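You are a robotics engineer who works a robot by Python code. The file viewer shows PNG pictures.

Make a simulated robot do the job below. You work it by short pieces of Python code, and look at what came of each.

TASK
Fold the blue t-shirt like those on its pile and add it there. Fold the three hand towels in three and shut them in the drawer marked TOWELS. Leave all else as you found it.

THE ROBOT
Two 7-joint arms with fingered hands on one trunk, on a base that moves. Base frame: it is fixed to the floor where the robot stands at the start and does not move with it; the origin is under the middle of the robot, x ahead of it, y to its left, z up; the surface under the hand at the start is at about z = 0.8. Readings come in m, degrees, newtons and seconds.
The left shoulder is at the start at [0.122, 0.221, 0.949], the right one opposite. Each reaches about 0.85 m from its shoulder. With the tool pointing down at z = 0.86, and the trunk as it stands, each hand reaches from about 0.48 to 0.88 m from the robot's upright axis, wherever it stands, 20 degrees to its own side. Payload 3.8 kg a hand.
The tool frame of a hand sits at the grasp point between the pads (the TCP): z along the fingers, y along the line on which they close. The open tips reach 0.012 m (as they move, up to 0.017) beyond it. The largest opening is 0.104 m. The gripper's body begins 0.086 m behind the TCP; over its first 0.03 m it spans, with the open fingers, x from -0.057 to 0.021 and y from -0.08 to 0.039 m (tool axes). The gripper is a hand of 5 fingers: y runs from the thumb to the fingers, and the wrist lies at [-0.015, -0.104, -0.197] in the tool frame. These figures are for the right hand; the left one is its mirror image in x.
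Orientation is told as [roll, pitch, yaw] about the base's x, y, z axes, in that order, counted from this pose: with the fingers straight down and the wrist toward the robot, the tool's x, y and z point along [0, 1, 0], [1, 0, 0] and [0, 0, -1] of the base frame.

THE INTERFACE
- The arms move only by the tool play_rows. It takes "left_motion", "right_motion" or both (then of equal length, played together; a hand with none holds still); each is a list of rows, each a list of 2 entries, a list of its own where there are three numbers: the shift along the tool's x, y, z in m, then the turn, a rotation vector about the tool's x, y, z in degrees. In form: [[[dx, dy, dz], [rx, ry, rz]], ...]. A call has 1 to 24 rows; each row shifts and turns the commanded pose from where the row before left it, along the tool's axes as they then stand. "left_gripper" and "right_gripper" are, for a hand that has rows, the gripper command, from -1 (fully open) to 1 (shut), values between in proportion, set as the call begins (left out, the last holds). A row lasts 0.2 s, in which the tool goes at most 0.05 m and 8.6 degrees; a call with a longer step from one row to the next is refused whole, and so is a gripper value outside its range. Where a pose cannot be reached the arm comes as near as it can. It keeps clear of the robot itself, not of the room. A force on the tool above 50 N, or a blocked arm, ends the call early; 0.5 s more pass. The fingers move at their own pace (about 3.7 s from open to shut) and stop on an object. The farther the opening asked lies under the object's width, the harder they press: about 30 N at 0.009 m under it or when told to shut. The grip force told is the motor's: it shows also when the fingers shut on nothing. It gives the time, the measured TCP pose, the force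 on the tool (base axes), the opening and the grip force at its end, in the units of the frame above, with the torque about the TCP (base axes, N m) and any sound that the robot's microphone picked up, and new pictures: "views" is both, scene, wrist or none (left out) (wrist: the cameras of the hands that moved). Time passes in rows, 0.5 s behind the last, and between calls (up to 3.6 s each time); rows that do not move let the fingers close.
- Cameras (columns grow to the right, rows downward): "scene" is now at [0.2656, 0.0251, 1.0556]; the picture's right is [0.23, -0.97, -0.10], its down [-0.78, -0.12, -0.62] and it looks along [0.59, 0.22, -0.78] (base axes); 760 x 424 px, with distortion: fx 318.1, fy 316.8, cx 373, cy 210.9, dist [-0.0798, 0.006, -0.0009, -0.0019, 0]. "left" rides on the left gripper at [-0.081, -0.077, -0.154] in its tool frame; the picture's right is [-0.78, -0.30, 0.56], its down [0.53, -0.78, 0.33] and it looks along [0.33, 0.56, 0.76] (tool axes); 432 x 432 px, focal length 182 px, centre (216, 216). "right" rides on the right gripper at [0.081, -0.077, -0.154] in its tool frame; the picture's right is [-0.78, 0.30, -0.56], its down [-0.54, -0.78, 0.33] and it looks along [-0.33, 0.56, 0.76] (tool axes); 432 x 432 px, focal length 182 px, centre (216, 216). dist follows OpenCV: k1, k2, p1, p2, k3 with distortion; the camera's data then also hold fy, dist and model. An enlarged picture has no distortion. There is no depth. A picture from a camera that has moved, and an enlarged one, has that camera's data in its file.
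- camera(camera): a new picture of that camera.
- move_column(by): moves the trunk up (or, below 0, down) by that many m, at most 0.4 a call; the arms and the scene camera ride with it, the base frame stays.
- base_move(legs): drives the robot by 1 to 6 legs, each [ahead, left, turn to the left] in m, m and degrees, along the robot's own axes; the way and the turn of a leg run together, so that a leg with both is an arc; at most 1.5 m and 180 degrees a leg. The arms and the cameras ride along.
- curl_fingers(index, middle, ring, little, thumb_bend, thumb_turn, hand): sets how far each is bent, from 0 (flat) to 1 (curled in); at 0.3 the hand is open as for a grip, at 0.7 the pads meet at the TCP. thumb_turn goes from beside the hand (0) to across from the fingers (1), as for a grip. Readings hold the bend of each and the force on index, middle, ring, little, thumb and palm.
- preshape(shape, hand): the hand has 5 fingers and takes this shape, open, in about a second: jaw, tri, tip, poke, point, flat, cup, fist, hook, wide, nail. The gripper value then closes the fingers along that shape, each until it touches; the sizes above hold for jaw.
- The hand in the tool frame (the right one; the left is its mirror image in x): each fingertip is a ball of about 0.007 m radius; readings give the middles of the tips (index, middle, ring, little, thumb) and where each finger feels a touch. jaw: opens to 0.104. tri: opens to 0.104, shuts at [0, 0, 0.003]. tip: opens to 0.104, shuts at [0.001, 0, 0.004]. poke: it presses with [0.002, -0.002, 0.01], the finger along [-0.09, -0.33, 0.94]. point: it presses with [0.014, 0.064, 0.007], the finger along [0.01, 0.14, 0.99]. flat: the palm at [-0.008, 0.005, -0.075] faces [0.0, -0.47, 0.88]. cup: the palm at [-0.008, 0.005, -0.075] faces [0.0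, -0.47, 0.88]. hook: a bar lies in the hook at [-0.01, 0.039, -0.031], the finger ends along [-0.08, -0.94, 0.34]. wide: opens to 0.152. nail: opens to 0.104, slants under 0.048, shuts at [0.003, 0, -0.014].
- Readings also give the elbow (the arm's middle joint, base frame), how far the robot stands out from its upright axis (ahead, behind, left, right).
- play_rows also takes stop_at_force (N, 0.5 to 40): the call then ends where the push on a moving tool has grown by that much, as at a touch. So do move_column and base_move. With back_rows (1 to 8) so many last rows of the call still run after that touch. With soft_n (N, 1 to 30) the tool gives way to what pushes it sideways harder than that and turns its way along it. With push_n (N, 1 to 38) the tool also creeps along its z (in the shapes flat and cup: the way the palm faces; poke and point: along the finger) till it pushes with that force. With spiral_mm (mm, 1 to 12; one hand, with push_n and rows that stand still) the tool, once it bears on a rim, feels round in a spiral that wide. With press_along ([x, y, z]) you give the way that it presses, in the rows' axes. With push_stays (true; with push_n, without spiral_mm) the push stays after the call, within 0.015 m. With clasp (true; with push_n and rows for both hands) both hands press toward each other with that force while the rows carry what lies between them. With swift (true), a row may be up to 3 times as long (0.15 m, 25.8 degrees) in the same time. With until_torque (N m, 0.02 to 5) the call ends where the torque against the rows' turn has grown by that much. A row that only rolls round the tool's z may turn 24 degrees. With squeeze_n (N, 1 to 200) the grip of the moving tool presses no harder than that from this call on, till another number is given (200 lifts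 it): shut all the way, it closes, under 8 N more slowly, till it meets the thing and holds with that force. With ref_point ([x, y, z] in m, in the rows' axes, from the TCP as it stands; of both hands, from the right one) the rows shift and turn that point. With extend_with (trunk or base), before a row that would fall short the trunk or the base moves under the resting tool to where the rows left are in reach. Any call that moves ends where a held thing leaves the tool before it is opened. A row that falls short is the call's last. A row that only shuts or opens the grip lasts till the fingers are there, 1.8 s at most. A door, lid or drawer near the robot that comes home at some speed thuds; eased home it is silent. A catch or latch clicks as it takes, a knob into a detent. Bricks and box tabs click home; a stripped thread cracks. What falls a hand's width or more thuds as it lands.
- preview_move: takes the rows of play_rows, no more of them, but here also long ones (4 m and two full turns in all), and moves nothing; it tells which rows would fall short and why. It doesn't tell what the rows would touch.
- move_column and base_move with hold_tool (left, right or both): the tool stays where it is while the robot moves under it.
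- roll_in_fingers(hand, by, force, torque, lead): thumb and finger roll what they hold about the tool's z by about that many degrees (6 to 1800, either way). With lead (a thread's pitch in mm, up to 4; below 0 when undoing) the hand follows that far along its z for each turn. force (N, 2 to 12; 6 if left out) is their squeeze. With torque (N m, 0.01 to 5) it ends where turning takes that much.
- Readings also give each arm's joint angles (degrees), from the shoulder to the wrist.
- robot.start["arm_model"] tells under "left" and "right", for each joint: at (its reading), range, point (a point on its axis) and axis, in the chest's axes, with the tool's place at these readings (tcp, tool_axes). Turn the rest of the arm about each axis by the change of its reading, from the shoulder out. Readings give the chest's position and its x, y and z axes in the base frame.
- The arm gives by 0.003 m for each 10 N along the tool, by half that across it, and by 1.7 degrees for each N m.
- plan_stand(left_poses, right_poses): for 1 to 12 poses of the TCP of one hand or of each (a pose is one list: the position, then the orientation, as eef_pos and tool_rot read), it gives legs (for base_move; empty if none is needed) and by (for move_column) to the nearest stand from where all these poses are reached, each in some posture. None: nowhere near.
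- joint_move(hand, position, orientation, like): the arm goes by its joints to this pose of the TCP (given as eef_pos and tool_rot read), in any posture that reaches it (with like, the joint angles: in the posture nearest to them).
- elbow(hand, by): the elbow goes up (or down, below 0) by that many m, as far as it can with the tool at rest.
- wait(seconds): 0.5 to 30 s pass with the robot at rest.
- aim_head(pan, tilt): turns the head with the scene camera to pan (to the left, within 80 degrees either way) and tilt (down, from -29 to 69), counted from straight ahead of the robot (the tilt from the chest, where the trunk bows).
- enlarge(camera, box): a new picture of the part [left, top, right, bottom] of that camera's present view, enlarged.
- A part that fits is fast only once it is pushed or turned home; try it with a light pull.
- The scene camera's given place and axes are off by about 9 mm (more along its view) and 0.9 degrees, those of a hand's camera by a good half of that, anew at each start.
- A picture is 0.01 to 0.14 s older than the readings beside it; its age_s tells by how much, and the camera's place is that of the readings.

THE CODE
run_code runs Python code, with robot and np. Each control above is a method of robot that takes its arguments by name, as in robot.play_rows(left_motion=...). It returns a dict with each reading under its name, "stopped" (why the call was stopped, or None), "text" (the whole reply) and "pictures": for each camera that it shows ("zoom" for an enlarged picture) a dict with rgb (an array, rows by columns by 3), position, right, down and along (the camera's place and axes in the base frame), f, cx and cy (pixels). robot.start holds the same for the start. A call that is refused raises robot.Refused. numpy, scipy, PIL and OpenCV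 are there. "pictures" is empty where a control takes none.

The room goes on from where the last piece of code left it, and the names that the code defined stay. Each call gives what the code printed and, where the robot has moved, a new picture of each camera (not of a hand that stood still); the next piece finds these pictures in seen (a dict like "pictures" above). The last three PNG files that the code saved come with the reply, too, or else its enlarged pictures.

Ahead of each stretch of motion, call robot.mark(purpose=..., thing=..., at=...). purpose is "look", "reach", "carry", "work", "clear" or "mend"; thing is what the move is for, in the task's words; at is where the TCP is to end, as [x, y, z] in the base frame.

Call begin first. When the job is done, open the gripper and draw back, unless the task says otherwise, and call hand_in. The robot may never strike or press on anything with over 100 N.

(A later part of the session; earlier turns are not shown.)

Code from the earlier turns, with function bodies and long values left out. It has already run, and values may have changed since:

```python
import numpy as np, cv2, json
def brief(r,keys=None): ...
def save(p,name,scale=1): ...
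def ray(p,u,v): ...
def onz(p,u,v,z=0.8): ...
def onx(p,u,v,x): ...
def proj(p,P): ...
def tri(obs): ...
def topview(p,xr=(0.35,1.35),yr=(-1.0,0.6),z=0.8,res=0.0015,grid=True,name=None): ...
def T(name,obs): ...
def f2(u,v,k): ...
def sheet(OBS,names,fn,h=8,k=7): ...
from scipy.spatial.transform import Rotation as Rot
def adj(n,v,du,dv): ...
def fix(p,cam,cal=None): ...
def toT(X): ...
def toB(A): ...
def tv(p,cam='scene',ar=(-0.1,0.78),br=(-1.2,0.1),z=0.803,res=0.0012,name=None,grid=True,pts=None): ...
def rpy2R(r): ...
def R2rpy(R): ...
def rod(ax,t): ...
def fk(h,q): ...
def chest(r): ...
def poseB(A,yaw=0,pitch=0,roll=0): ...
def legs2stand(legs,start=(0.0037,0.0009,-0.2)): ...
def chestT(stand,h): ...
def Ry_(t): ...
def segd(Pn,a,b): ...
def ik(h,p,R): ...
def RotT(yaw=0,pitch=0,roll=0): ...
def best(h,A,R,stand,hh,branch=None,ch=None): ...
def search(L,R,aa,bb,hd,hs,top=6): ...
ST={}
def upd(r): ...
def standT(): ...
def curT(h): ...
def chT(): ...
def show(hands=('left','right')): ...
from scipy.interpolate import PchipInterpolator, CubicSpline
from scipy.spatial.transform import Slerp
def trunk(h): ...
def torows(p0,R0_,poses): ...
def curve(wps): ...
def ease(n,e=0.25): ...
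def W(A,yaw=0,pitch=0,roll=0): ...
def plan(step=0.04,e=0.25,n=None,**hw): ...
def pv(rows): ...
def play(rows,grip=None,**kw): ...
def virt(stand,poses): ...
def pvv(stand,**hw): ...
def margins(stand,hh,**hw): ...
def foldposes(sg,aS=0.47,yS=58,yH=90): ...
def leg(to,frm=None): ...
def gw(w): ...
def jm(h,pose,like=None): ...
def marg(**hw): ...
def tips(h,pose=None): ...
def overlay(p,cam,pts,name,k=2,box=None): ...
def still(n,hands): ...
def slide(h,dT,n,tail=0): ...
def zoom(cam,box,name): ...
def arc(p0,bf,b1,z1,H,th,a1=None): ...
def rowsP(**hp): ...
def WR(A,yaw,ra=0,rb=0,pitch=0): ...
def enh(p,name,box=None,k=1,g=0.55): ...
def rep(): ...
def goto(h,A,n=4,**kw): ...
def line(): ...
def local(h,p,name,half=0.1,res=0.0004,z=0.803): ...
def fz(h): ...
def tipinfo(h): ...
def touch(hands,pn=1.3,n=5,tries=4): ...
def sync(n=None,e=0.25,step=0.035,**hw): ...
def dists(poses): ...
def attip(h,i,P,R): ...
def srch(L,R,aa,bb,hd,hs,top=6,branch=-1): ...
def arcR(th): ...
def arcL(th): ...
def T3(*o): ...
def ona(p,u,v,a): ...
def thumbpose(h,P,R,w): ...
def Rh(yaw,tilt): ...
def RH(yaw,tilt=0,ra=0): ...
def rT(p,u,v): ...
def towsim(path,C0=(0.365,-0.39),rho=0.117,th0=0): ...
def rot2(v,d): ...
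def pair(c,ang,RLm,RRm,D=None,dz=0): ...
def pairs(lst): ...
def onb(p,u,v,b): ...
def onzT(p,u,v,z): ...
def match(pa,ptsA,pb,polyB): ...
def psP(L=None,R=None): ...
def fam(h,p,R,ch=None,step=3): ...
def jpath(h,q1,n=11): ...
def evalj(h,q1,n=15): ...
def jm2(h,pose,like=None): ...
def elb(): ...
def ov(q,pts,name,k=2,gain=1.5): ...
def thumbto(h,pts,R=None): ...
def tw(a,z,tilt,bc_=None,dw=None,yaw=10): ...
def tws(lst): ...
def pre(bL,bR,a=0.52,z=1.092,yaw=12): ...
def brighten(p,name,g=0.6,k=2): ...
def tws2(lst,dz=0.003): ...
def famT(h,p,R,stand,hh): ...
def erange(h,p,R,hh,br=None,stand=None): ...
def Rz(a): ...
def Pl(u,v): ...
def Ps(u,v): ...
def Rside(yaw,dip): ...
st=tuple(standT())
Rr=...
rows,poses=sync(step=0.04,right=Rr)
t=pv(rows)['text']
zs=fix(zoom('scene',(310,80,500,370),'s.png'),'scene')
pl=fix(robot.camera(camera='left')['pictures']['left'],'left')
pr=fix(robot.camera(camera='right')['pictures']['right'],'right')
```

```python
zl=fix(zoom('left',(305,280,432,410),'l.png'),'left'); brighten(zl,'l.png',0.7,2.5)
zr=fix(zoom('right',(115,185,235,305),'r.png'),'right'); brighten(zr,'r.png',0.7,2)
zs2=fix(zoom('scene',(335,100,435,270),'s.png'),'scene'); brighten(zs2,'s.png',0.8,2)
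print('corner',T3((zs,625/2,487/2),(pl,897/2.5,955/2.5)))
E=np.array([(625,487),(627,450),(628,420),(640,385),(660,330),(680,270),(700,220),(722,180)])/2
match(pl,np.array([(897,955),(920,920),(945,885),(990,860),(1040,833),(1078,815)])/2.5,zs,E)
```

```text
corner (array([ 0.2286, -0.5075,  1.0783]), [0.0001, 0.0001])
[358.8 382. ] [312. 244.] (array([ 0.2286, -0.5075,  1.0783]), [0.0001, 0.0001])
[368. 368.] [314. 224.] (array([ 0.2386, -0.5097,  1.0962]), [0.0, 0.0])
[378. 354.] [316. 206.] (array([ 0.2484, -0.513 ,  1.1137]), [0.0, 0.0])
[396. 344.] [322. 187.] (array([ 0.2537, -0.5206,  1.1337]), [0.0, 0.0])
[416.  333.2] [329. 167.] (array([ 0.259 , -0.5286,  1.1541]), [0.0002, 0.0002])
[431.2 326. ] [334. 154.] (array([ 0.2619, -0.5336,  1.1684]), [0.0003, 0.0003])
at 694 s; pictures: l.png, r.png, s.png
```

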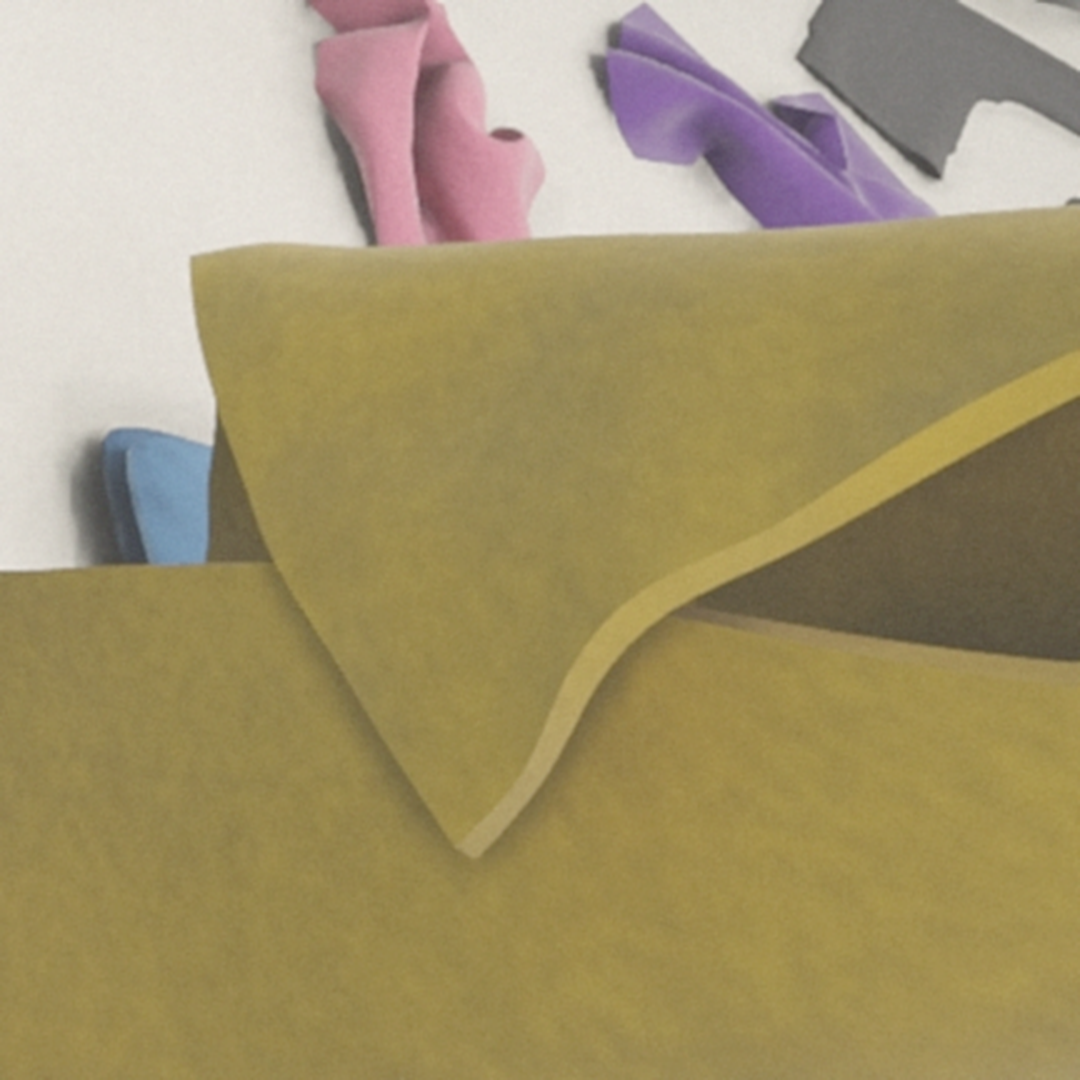

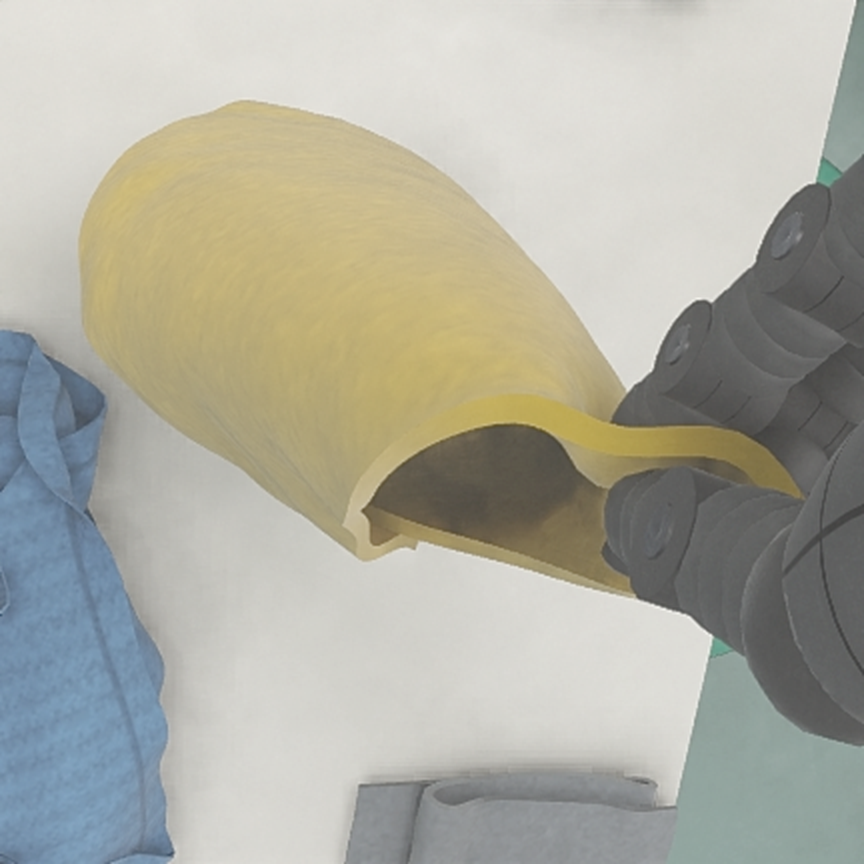

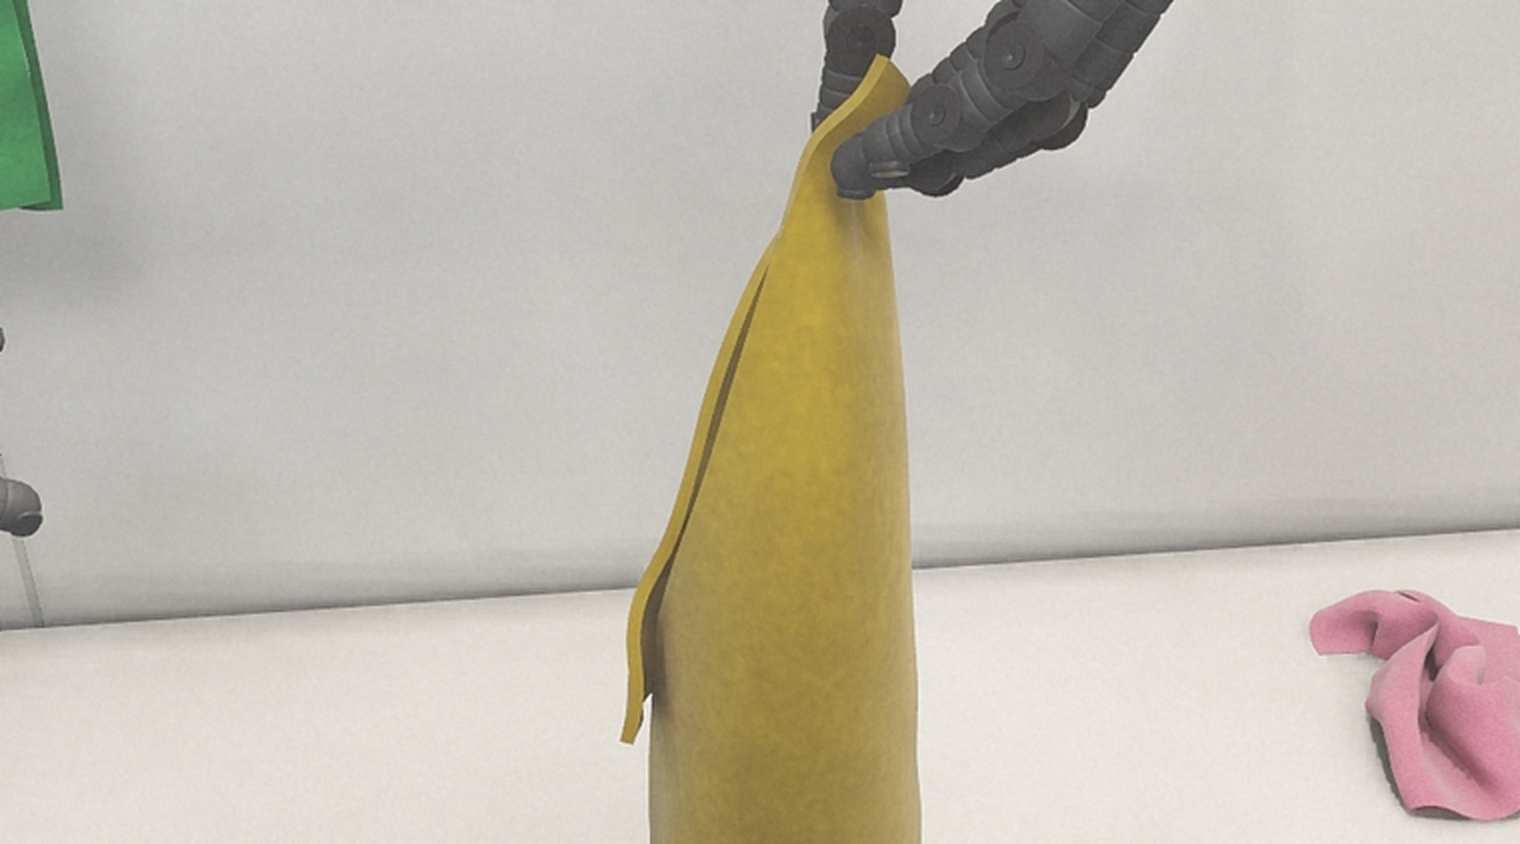

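```python
wv=0.06
L=[(np.array([0.27,-0.40,1.165]),Rside(-62,22)),thumbpose('left',(0.225,-0.512,1.165),Rside(-45,18),wv),thumbpose('left',(0.250,-0.540,1.163),Rside(-43,18),wv)]
for p,R in L+[thumbpose('left',(0.255,-0.515,1.088),Rside(-20,25),wv)]: print(np.round(p,3),erange('left',p,R,0.25,-1))
rows,poses=sync(step=0.02,left=L); print(len(rows['left']))
t=pv(rows)['text']; print(t[:900])
```

```text
[ 0.27  -0.4    1.165] (0.333, 'low', [-0.12, -0.26, 0.97], 'fwd', [-0.07, -0.01, 1.3], 'best m', 17)
[ 0.25  -0.484  1.166] (0.335, 'low', [-0.15, -0.31, 0.97], 'fwd', [0.01, -0.09, 1.21], 'best m', 18)
[ 0.274 -0.511  1.164] (0.372, 'low', [-0.13, -0.33, 0.98], 'fwd', [0.03, -0.13, 1.21], 'best m', 26)
[ 0.266 -0.479  1.089] (0.411, 'low', [-0.14, -0.32, 0.98], 'fwd', [0.05, -0.2, 1.27], 'best m', 20)
12
every row is in reach
left fingertips at the last pose, as now bent (base frame): [[0.781, -0.218, 1.167], [0.777, -0.214, 1.151], [0.77, -0.208, 1.137], [0.755, -0.199, 1.126], [0.727, -0.295, 1.162]]
at 694 s; pictures: scene
```

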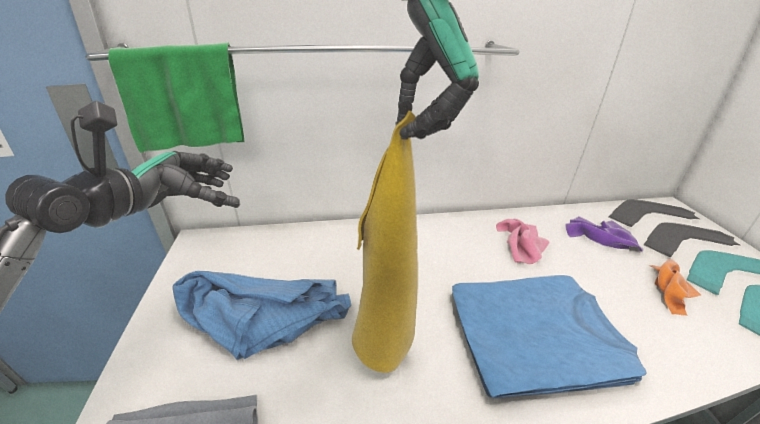

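```python
L=[(np.array([0.28,-0.41,1.165]),Rside(-62,22)),thumbpose('left',(0.236,-0.520,1.165),Rside(-45,18),wv)]
rows,poses=sync(step=0.022,left=L)
robot.mark(purpose='mend',thing='yellow hand towel',at=list(toB(L[-1][0])))
r=play(rows,grip={'left':gw(wv)}); show(('left',)); print(np.round(tips('left'),3))
zl=fix(zoom('left',(170,170,370,370),'l.png'),'left'); brighten(zl,'l.png',0.7,2.5)
zr=fix(zoom('right',(100,200,235,335),'r.png'),'right'); brighten(zr,'r.png',0.7,2)
zs2=fix(zoom('scene',(300,100,435,270),'s.png'),'scene'); brighten(zs2,'s.png',0.8,2)
```

```text
stopped: None | t 696.5 | stand [-0.262 -0.463  0.3  ] trunk [-0.312, 0.145]
left: p [ 0.26   -0.4915  1.1652] rpy [-72.1  -0.1  44.9] F [ 3.5 -0.7 -0.6] w 0.0609 grip 0.1 ff [0.0, 0.0, 0.1, 0.0, 0.0, 0.0] elbow [-0.07 -0.21  1.  ] q [34, 11, -43, 125, -18, -80, 118]
[[ 0.291 -0.469  1.17 ]
 [ 0.286 -0.465  1.154]
 [ 0.282 -0.459  1.139]
 [ 0.272 -0.446  1.129]
 [ 0.236 -0.52   1.164]]
at 698 s; pictures: scene, left, l.png, r.png, s.png
```

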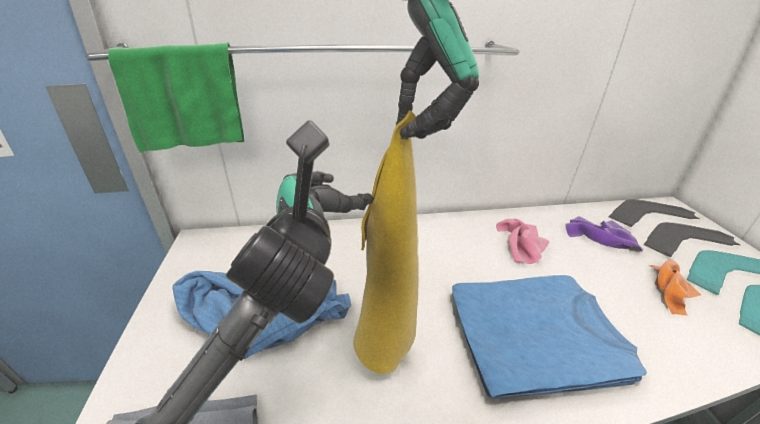

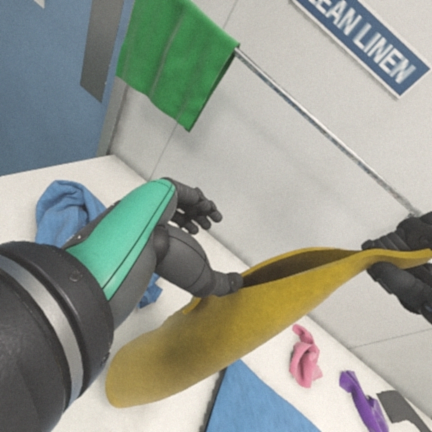

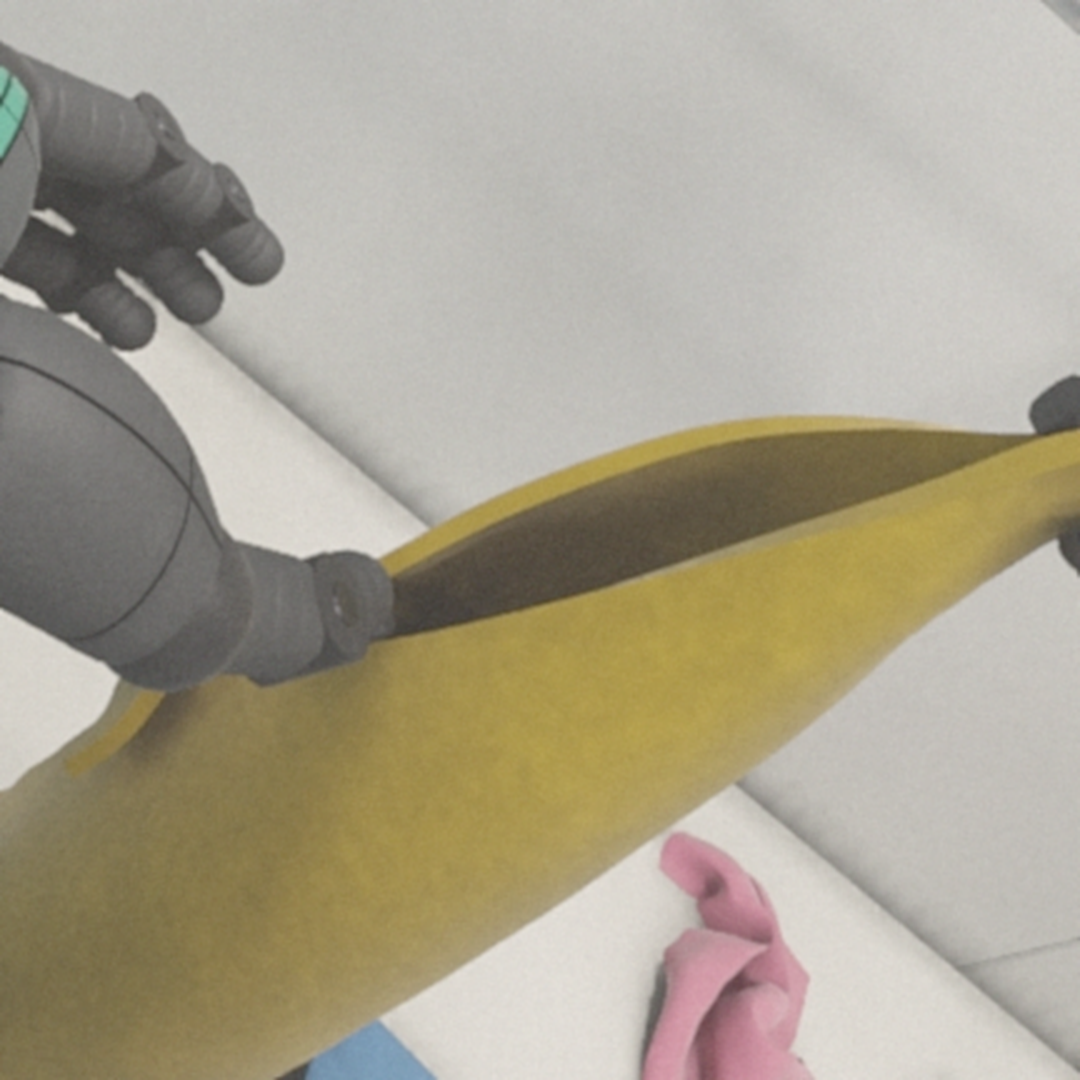

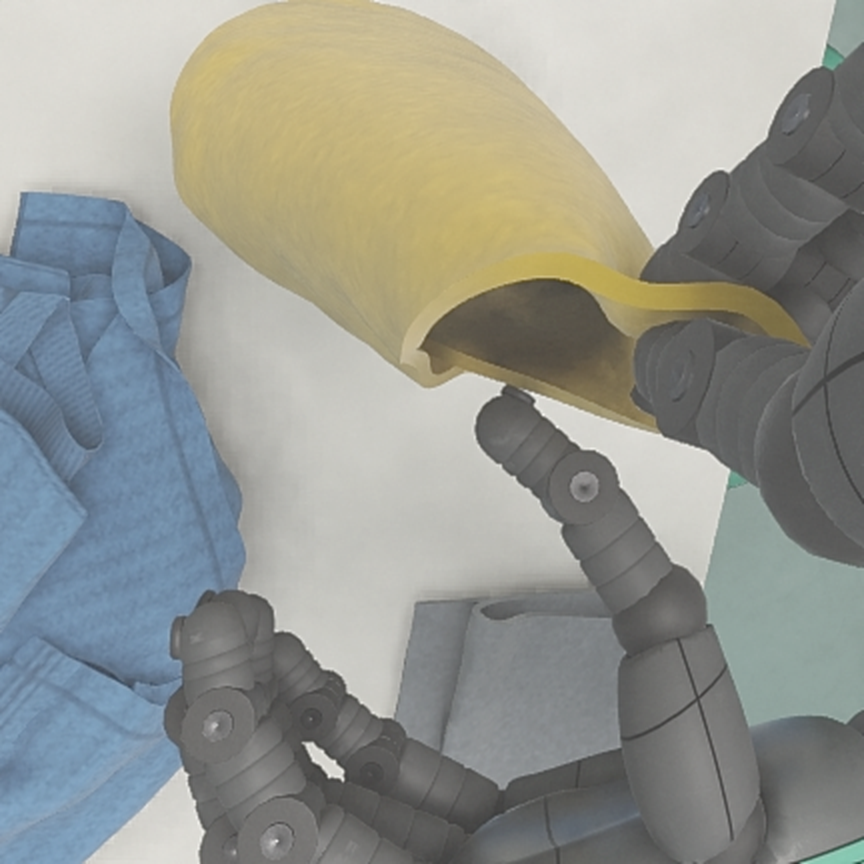

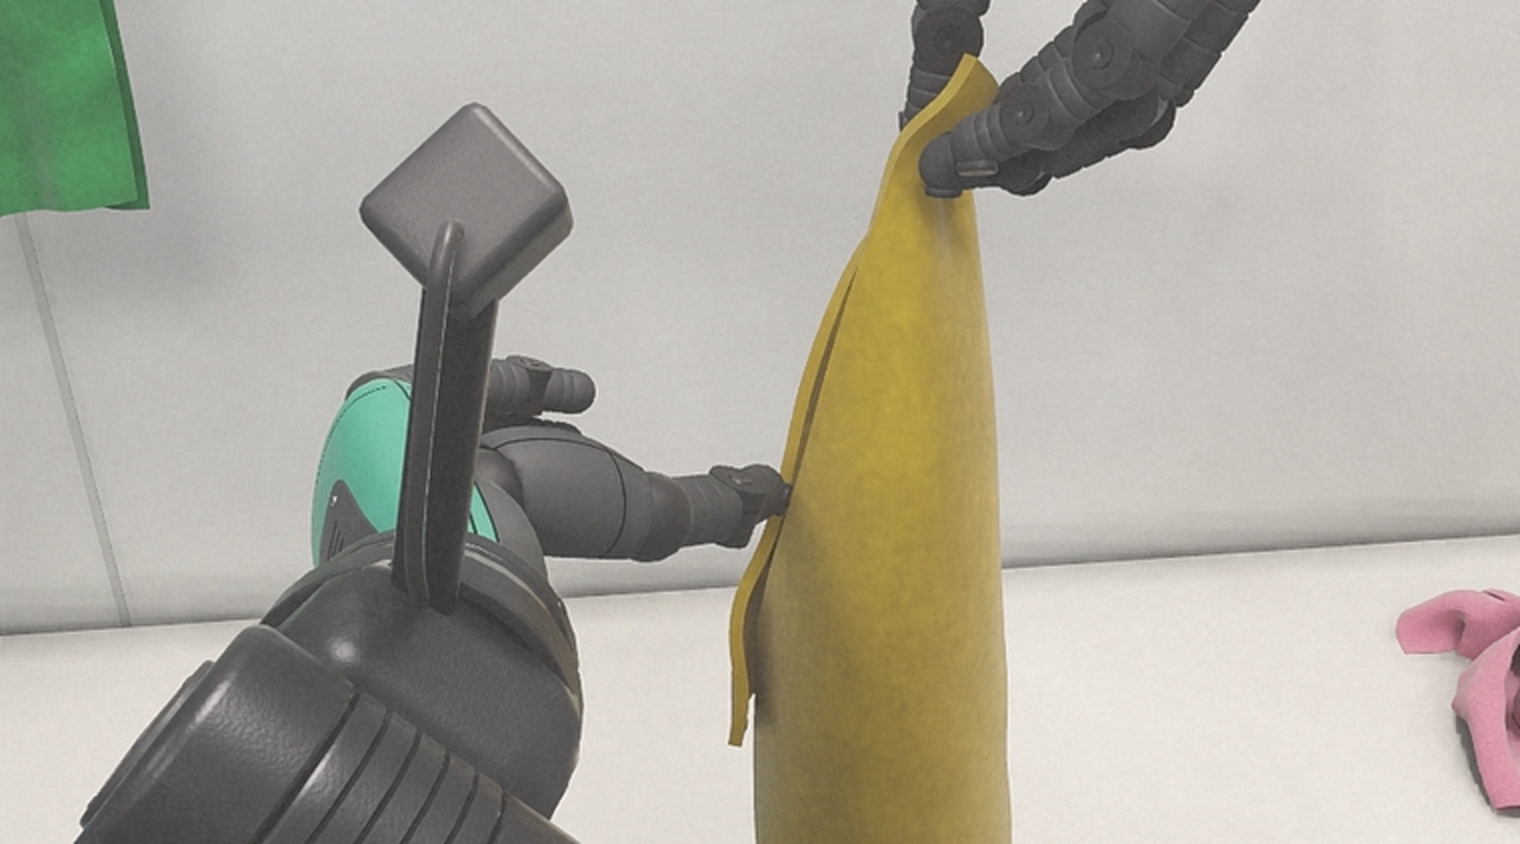

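```python
print('top edge'); match(zl,np.array([(80,765),(140,712),(400,562),(500,505),(620,455),(740,425)])/2.5,zr,np.array([(470,368),(440,378),(412,362),(420,335),(460,295),(520,268),(570,267),(640,292)])/2)
print('top edge s'); match(zl,np.array([(80,765),(140,712),(400,562),(500,505),(620,455),(740,425)])/2.5,zs2,np.array([(735,745),(738,660),(740,600),(768,535),(790,460),(810,370),(835,300),(862,245)])/2)
print('inner edge'); match(zl,np.array([(400,635),(520,612),(650,575),(800,530)])/2.5,zr,np.array([(430,350),(520,385),(600,412),(660,425)])/2)
print('thumb',T3((zl,358/2.5,595/2.5),(zr,505/2,425/2)))
```

```text
top edge
[ 32. 306.] [218. 159.] (array([ 0.2367, -0.5221,  1.0601]), [0.0, 0.0])
[ 56.  284.8] [213. 164.] (array([ 0.2427, -0.523 ,  1.0819]), [0.0, 0.0])
[160.  224.8] [230. 186.] (array([ 0.2467, -0.5308,  1.1633]), [0.0, 0.0])
[200. 202.] [228. 186.] (array([ 0.2519, -0.5353,  1.1841]), [0.0, 0.0])
[248. 182.] [232. 185.] (array([ 0.2547, -0.5413,  1.2059]), [0.0, 0.0])
[296. 170.] [219. 158.] (array([ 0.2643, -0.5537,  1.22  ]), [0.0, 0.0])
top edge s
[ 32. 306.] [368. 357.] (array([ 0.2144, -0.5119,  1.1   ]), [0.0001, 0.0001])
[ 56.  284.8] [369. 328.] (array([ 0.2201, -0.513 ,  1.1168]), [0.0, 0.0])
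[160.  224.8] [394. 233.] (array([ 0.2461, -0.5306,  1.1639]), [0.0001, 0.0001])
[200. 202.] [402. 198.] (array([ 0.2537, -0.5361,  1.1826]), [0.0002, 0.0002])
[248. 182.] [414. 160.] (array([ 0.2574, -0.5427,  1.2043]), [0.0002, 0.0002])
[296. 170.] [428. 128.] (array([ 0.2584, -0.5503,  1.2225]), [0.0, 0.0])
inner edge
[160. 254.] [282. 200.] (array([ 0.2233, -0.5295,  1.1724]), [0.0, 0.0])
[208.  244.8] [308. 208.] (array([ 0.2183, -0.5334,  1.1961]), [0.0, 0.0])
[260. 230.] [325. 211.] (array([ 0.2175, -0.5377,  1.2156]), [0.0, 0.0])
[320. 212.] [330. 212.] (array([ 0.2213, -0.5432,  1.233 ]), [0.0013, 0.0013])
thumb (array([ 0.2327, -0.5221,  1.1652]), [0.0023, 0.0023])
at 698 s; pictures: none, as the robot has not moved
```

```python
L=[thumbpose('left',P,Rside(y,d),wv) for P,y,d in[((0.239,-0.531,1.179),-45,18),((0.244,-0.548,1.181),-44,18),((0.260,-0.550,1.172),-40,19),((0.261,-0.539,1.148),-35,21),((0.253,-0.527,1.118),-30,23)]]
rows,poses=sync(n=15,left=L)
t=pv(rows)['text']; print(t[:100])
if t.startswith('every row'):
    robot.mark(purpose='mend',thing='yellow hand towel',at=list(toB(L[-1][0])))
    r=play(rows); show(('left',)); print(np.round(tips('left'),3))
    zl=fix(zoom('left',(150,170,350,370),'l.png'),'left'); brighten(zl,'l.png',0.7,2.5)
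    zr=fix(zoom('right',(100,190,235,325),'r.png'),'right'); brighten(zr,'r.png',0.7,2)
    zs2=fix(zoom('scene',(300,130,435,300),'s.png'),'scene'); brighten(zs2,'s.png',0.8,2)
```

```text
every row is in reach
left fingertips at the last pose, as now bent (base frame): [[0.763, -0.204, 1
stopped: None | t 701.2 | stand [-0.262 -0.463  0.3  ] trunk [-0.312, 0.145]
left: p [ 0.2695 -0.4929  1.1188] rpy [-67.   -0.1  60. ] F [2.8 0.3 0. ] w 0.0609 grip 0.0 ff [0.0, 0.0, 0.1, 0.1, 0.1, 0.1] elbow [-0.04 -0.22  1.02] q [42, 10, -56, 115, -27, -96, 133]
[[ 0.294 -0.463  1.123]
 [ 0.287 -0.46   1.108]
 [ 0.28  -0.455  1.093]
 [ 0.266 -0.445  1.084]
 [ 0.253 -0.526  1.117]]
at 702 s; pictures: scene, left, l.png, r.png, s.png
```

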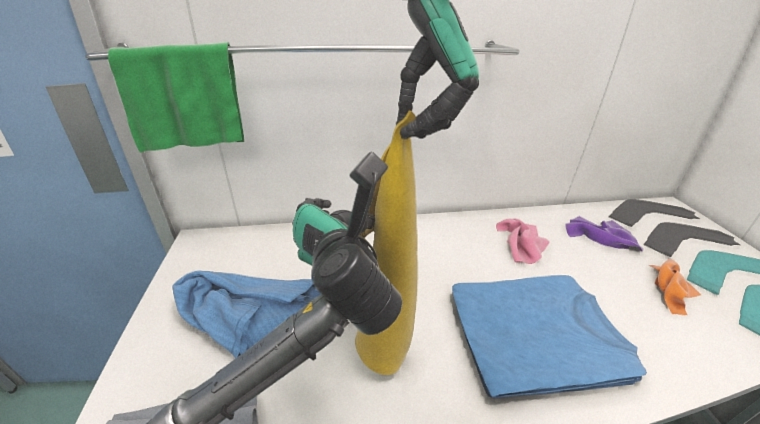

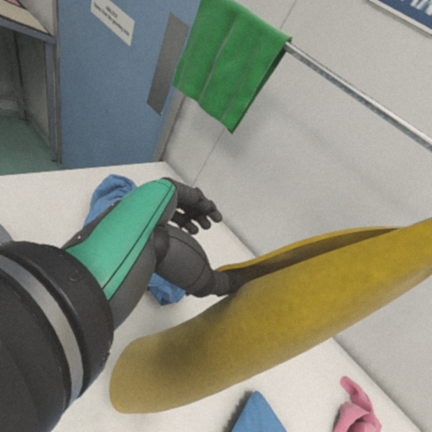

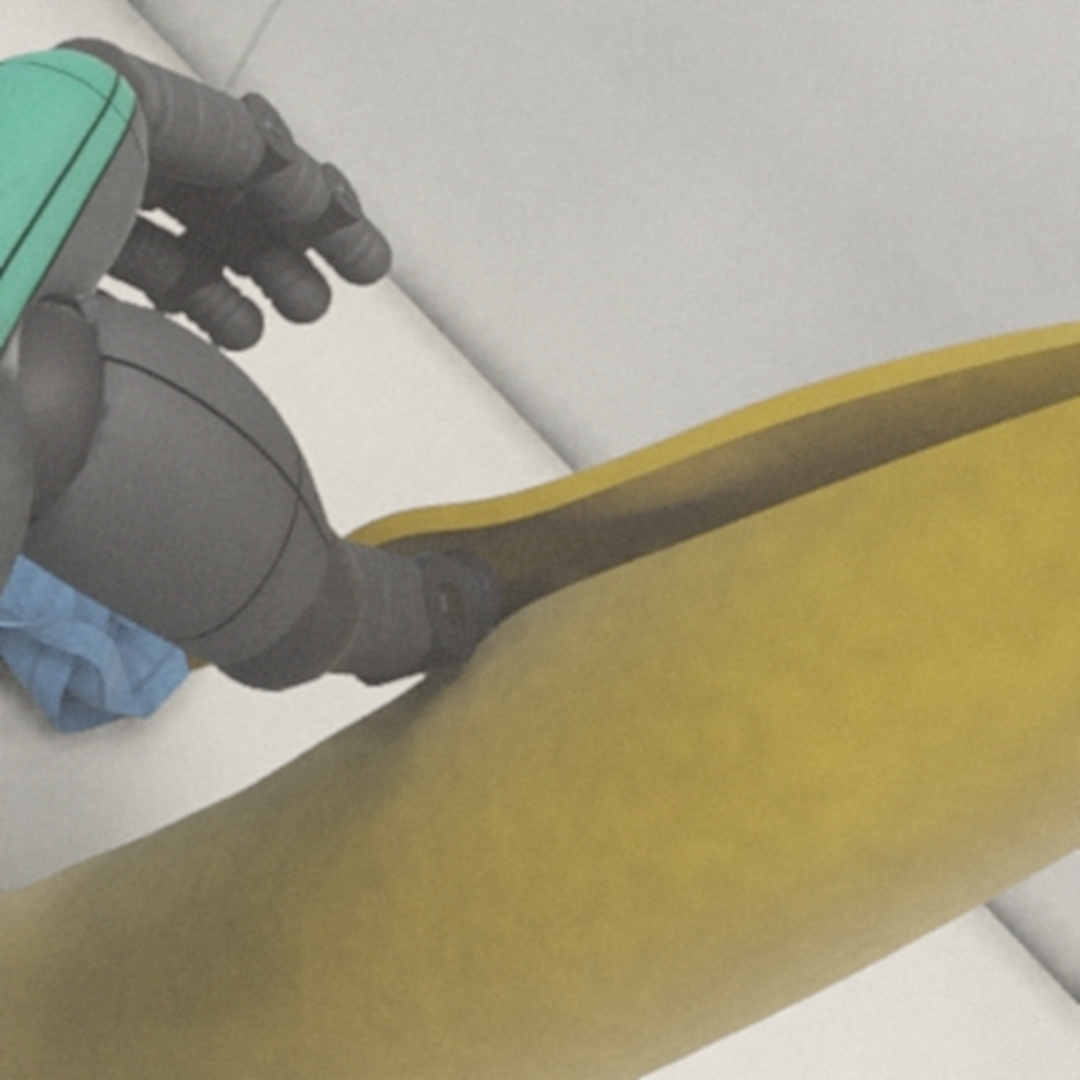

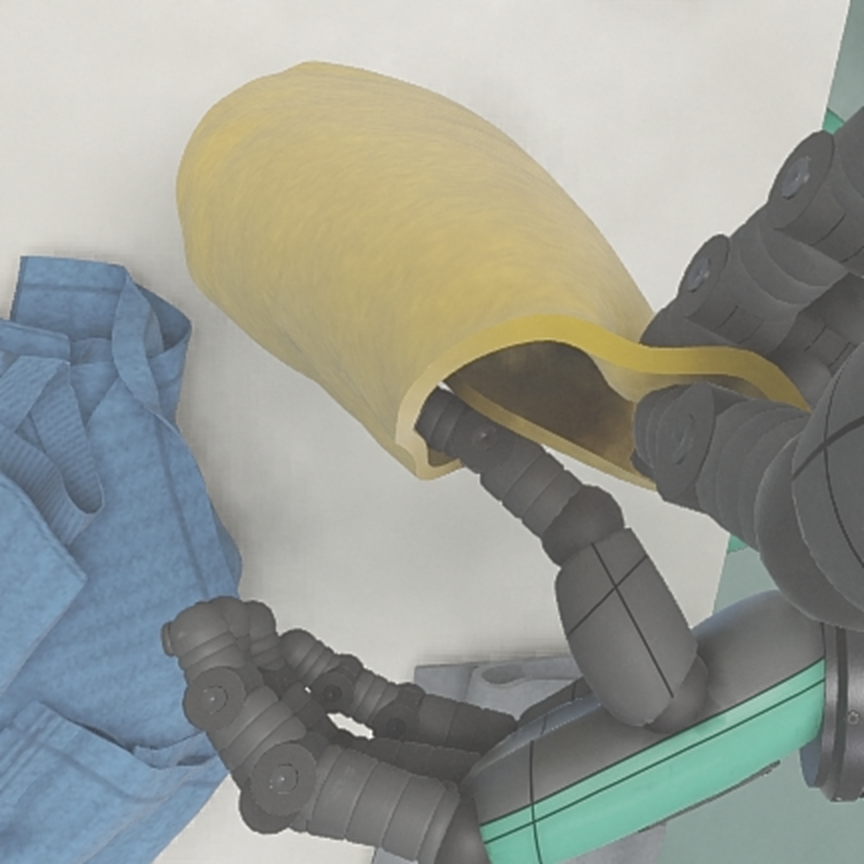

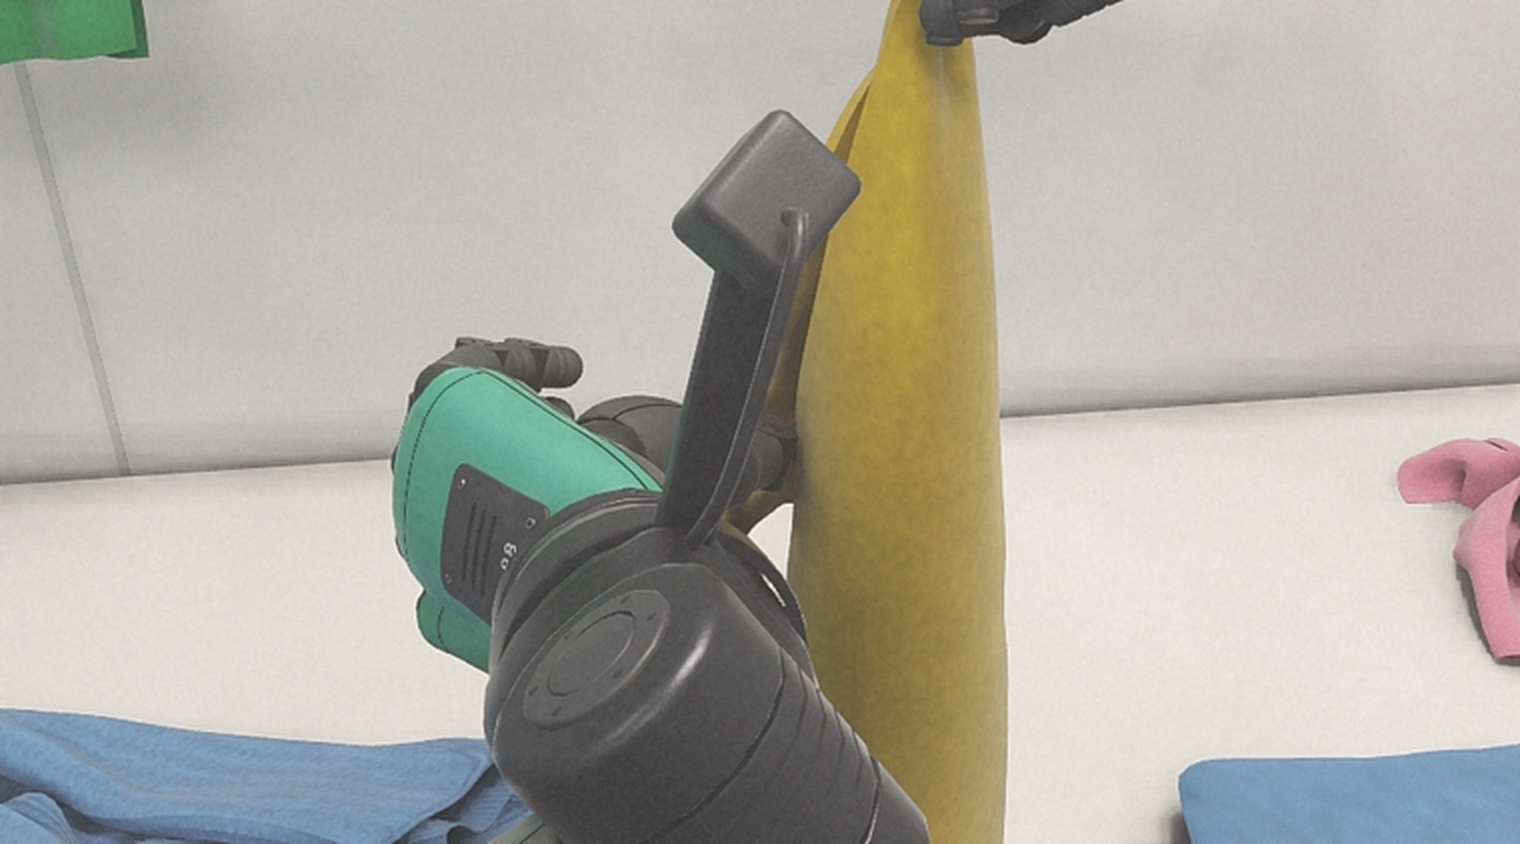

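```python
print('corner',T3((zl,192/2.5,665/2.5),(zr,462/2,464/2)))
match(zl,np.array([(360,535),(420,518),(520,503),(620,465),(760,413)])/2.5,zr,np.array([(462,464),(425,475),(418,455),(405,440),(410,410),(440,370),(480,345)])/2)
print('thumb',T3((zl,465/2.5,597/2.5),(zr,437/2,412/2)))
for u,v in[(740,532),(770,510),(792,500)]: print([ona(zs2,u/2,v/2,a) for a in(0.24,0.26,0.28)])
```

```text
corner (array([ 0.2264, -0.5059,  1.0803]), [0.0035, 0.0035])
[144. 214.] [227. 233.] (array([ 0.238 , -0.5126,  1.1222]), [0.0, 0.0])
[168.  207.2] [203. 221.] (array([ 0.2517, -0.5175,  1.121 ]), [0.0, 0.0])
[208.  201.2] [204. 211.] (array([ 0.2549, -0.5263,  1.1375]), [0.0001, 0.0001])
[248. 186.] [204. 209.] (array([ 0.2578, -0.5316,  1.1552]), [0.0001, 0.0001])
[304.  165.2] [205. 205.] (array([ 0.2613, -0.5381,  1.1767]), [0.0, 0.0])
thumb (array([ 0.2454, -0.5291,  1.1243]), [0.0023, 0.0023])
[array([ 0.24  , -0.5161,  1.091 ]), array([ 0.26  , -0.5186,  1.0753]), array([ 0.28  , -0.5211,  1.0595])]
[array([ 0.24  , -0.5253,  1.0987]), array([ 0.26  , -0.5283,  1.0834]), array([ 0.28  , -0.5313,  1.068 ])]
[array([ 0.24  , -0.5321,  1.1019]), array([ 0.26  , -0.5355,  1.0868]), array([ 0.28  , -0.5388,  1.0716])]
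at 702 s; pictures: none, as the robot has not moved
```

```python
Rf=Rside(-28,24)
wp=[thumbpose('left',(0.255,-0.523,1.103),Rside(-29,23.5),0.046),thumbpose('left',(0.256,-0.519,1.095),Rf,0.028),thumbpose('left',(0.257,-0.514,1.094),Rf,0.0)]
P=np.array([curT('left')[0]]+[w_[0] for w_ in wp]); f_=PchipInterpolator([0,3,6,10],P)
sl=Slerp([0,10],Rot.from_matrix([curT('left')[1],Rf]))
poses=[(f_(min(i+1,10)),sl(min(i+1,10)).as_matrix()) for i in range(14)]
rows=rowsP(left=poses); print(pv(rows)['text'][:60])
robot.mark(purpose='mend',thing='yellow hand towel',at=list(toB(wp[-1][0])))
r=play(rows,grip={'left':1},squeeze_n=18); show(); print(ST['left_bend'])
zl=fix(zoom('left',(150,170,350,370),'l.png'),'left'); brighten(zl,'l.png',0.7,2.5)
zr=fix(zoom('right',(100,190,235,325),'r.png'),'right'); brighten(zr,'r.png',0.7,2)
```

```text
every row is in reach
left fingertips at the last pose, as n
stopped: None | t 705.1 | stand [-0.262 -0.463  0.3  ] trunk [-0.312, 0.145]
left: p [ 0.2585 -0.5062  1.0946] rpy [-65.8  -0.2  62. ] F [ 2.6  0.7 -0.1] w 0.0 grip 17.6 ff [0.1, 0.0, 0.0, 0.0, 0.1, 0.0] elbow [-0.04 -0.23  1.02] q [41, 8, -60, 112, -30, -98, 136]
right: p [ 0.2303 -0.5707  1.2644] rpy [   0.2   25.9 -109.9] F [-0.6 -0.4 -0.6] w 0.0 grip 17.4 ff [0.0, 0.1, 0.1, 0.0, 0.1, 0.1] elbow [-0.03 -0.77  1.43] q [139, 22, -116, 74, 126, -107, 154]
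[0.7, 0.71, 0.72, 0.72, 0.7, 1.0]
at 707 s; pictures: scene, left, l.png, r.png
```

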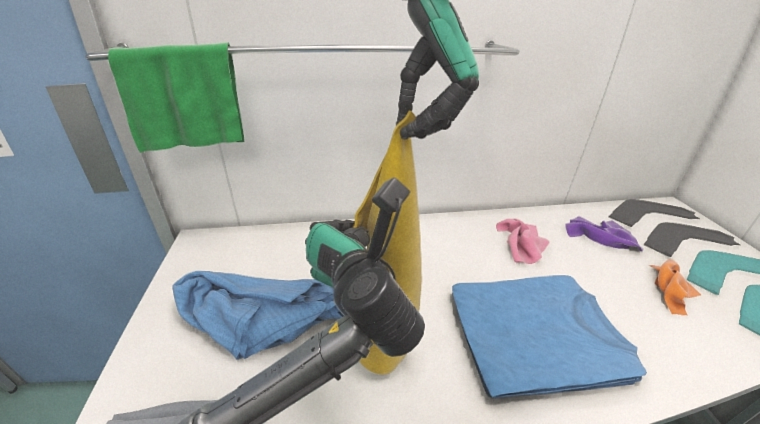

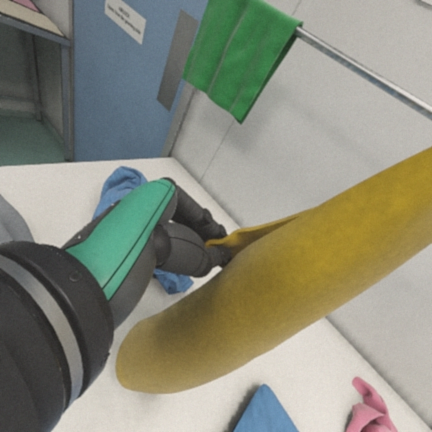

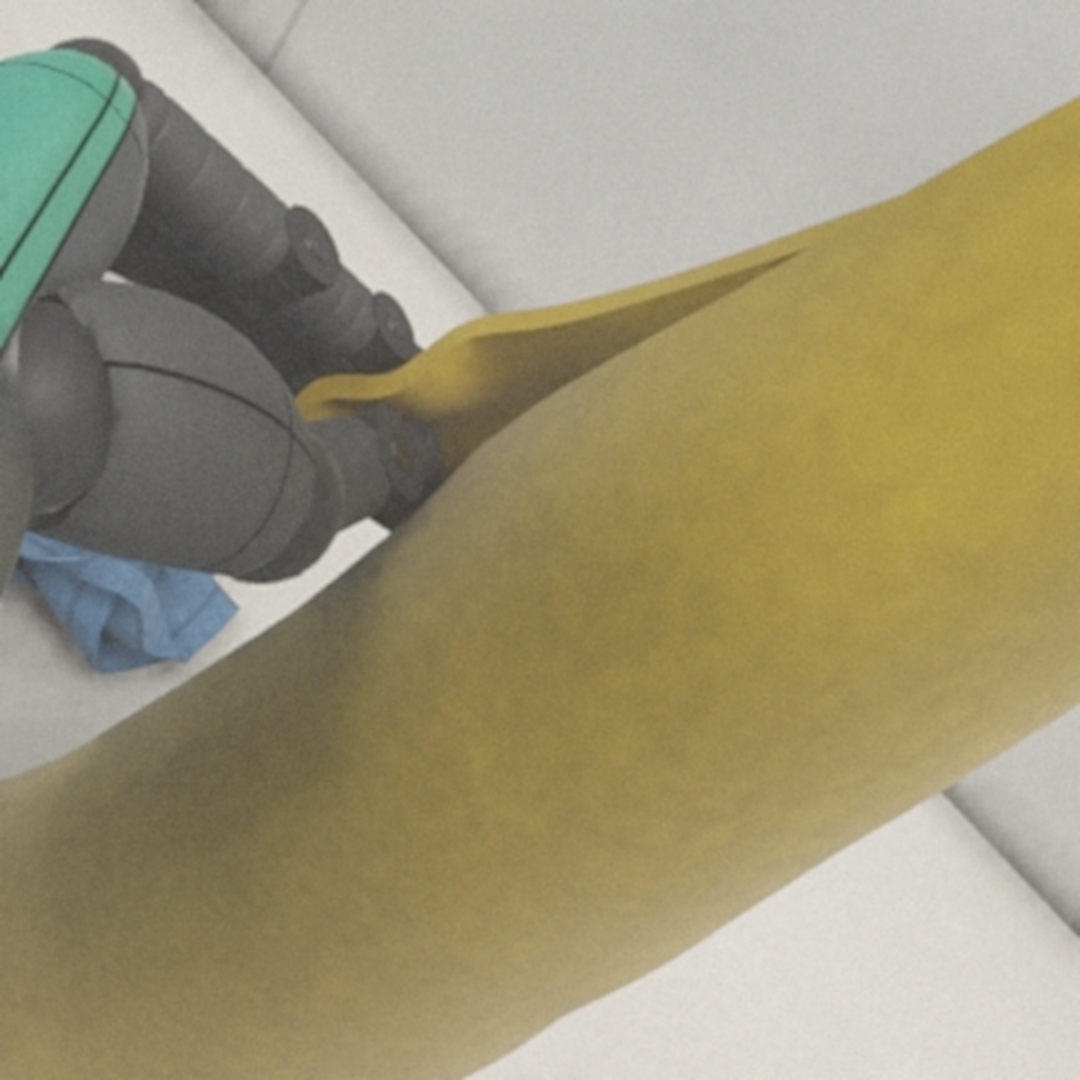

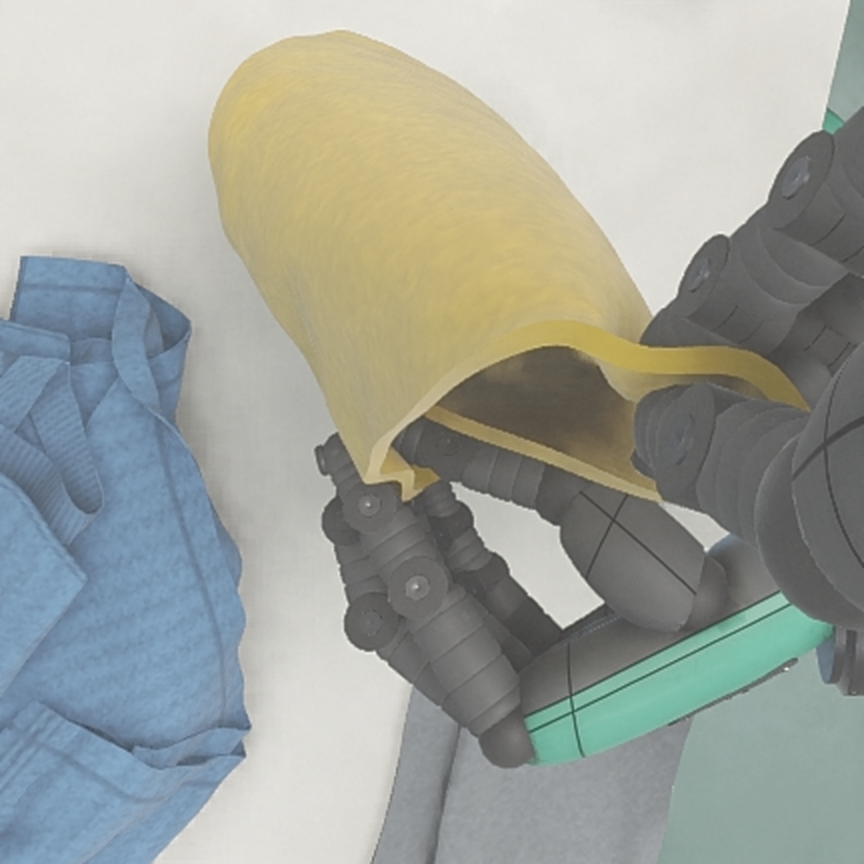

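```python
PR=[np.array(p) for p in[(0.26,-0.572,1.275),(0.31,-0.57,1.288),(0.37,-0.563,1.298),(0.42,-0.557,1.30)]]
offs=[(0.025,0.112,-0.142),(0.018,0.152,-0.10),(0.008,0.179,-0.045),(0,0.188,0)]
RRs=[RH(-78,-18),RH(-42,3),RH(-12,24),RH(10,38)]
RLs=[Rside(-52,32),Rz(2)@RH(0,16,-45),Rz(-5)@RH(0,30,-20),RH(-10,38)]
Rr=list(zip(PR,RRs)); L=[(p+o,R) for p,o,R in zip(PR,offs,RLs)]
for (p,R),(p2,R2) in zip(L,Rr): print(erange('left',p,R,0.25,-1),erange('right',p2,R2,0.25,-1))
rows,poses=sync(step=0.035,left=L,right=Rr); print(len(rows['left']), max(np.linalg.norm(a[0]-b[0]) for a,b in zip(poses['left'],poses['right'])))
t=pv(rows)['text']; print(t[:900])
```

```text
(0.366, 'low', [-0.11, -0.3, 0.98], 'fwd', [-0.0, -0.07, 1.25], 'best m', 25) (0.559, 'low', [-0.01, -0.74, 1.41], 'fwd', [-0.01, -0.74, 1.41], 'best m', 14)
(0.417, 'low', [-0.03, -0.27, 1.03], 'fwd', [-0.02, -0.1, 1.11], 'best m', 37) (0.543, 'low', [0.03, -0.74, 1.35], 'fwd', [0.03, -0.74, 1.35], 'best m', 24)
(0.457, 'low', [0.01, -0.28, 1.09], 'fwd', [0.02, -0.17, 1.12], 'best m', 47) (0.496, 'low', [0.03, -0.59, 1.16], 'fwd', [0.05, -0.71, 1.2], 'best m', 42)
(0.493, 'low', [0.03, -0.29, 1.13], 'fwd', [0.03, -0.2, 1.15], 'best m', 58) (0.49, 'low', [0.03, -0.64, 1.13], 'fwd', [0.04, -0.73, 1.15], 'best m', 57)
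20 0.188
every row is in reach
left fingertips at the last pose, as now bent (base frame): [[0.876, -0.094, 1.298], [0.876, -0.076, 1.299], [0.871, -0.06, 1.298], [0.865, -0.044, 1.31], [0.866, -0.087, 1.292]]
right fingertips at the last pose, as now bent (base frame): [[0.909, -0.265, 1.299], [0.912, -0.282, 1.298], [0.914, -0.298, 1.299], [0.912, -0.316, 1.31], [0.9, -0.272, 1.293]]
at 708 s; pictures: scene
```

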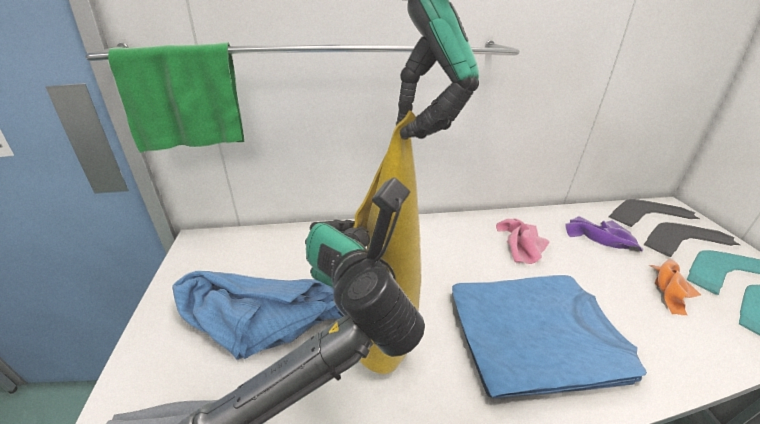

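```python
robot.mark(purpose='mend',thing='yellow hand towel',at=list(toB(Rr[-1][0])))
r=play(rows); show()
```

```text
stopped: None | t 712.3 | stand [-0.262 -0.463  0.3  ] trunk [-0.312, 0.145]
left: p [ 0.4209 -0.3697  1.2993] rpy [ -0.3 -37.7 -10. ] F [ 0.5  0.8 -0.3] w 0.0 grip 18.1 ff [0.0, 0.0, 0.0, 0.0, 0.0, 0.0] elbow [ 0.03 -0.12  1.21] q [84, 29, -50, 88, 33, -63, 38]
right: p [ 0.4204 -0.5567  1.2992] rpy [  0.4 -38.    9.7] F [-0.8 -0.3  0.3] w 0.0 grip 17.7 ff [0.0, 0.0, 0.1, 0.0, 0.0, 0.0] elbow [-0.03 -0.82  1.4 ] q [134, 33, -121, 88, 54, -36, 76]
at 712 s; pictures: scene, right, left
```

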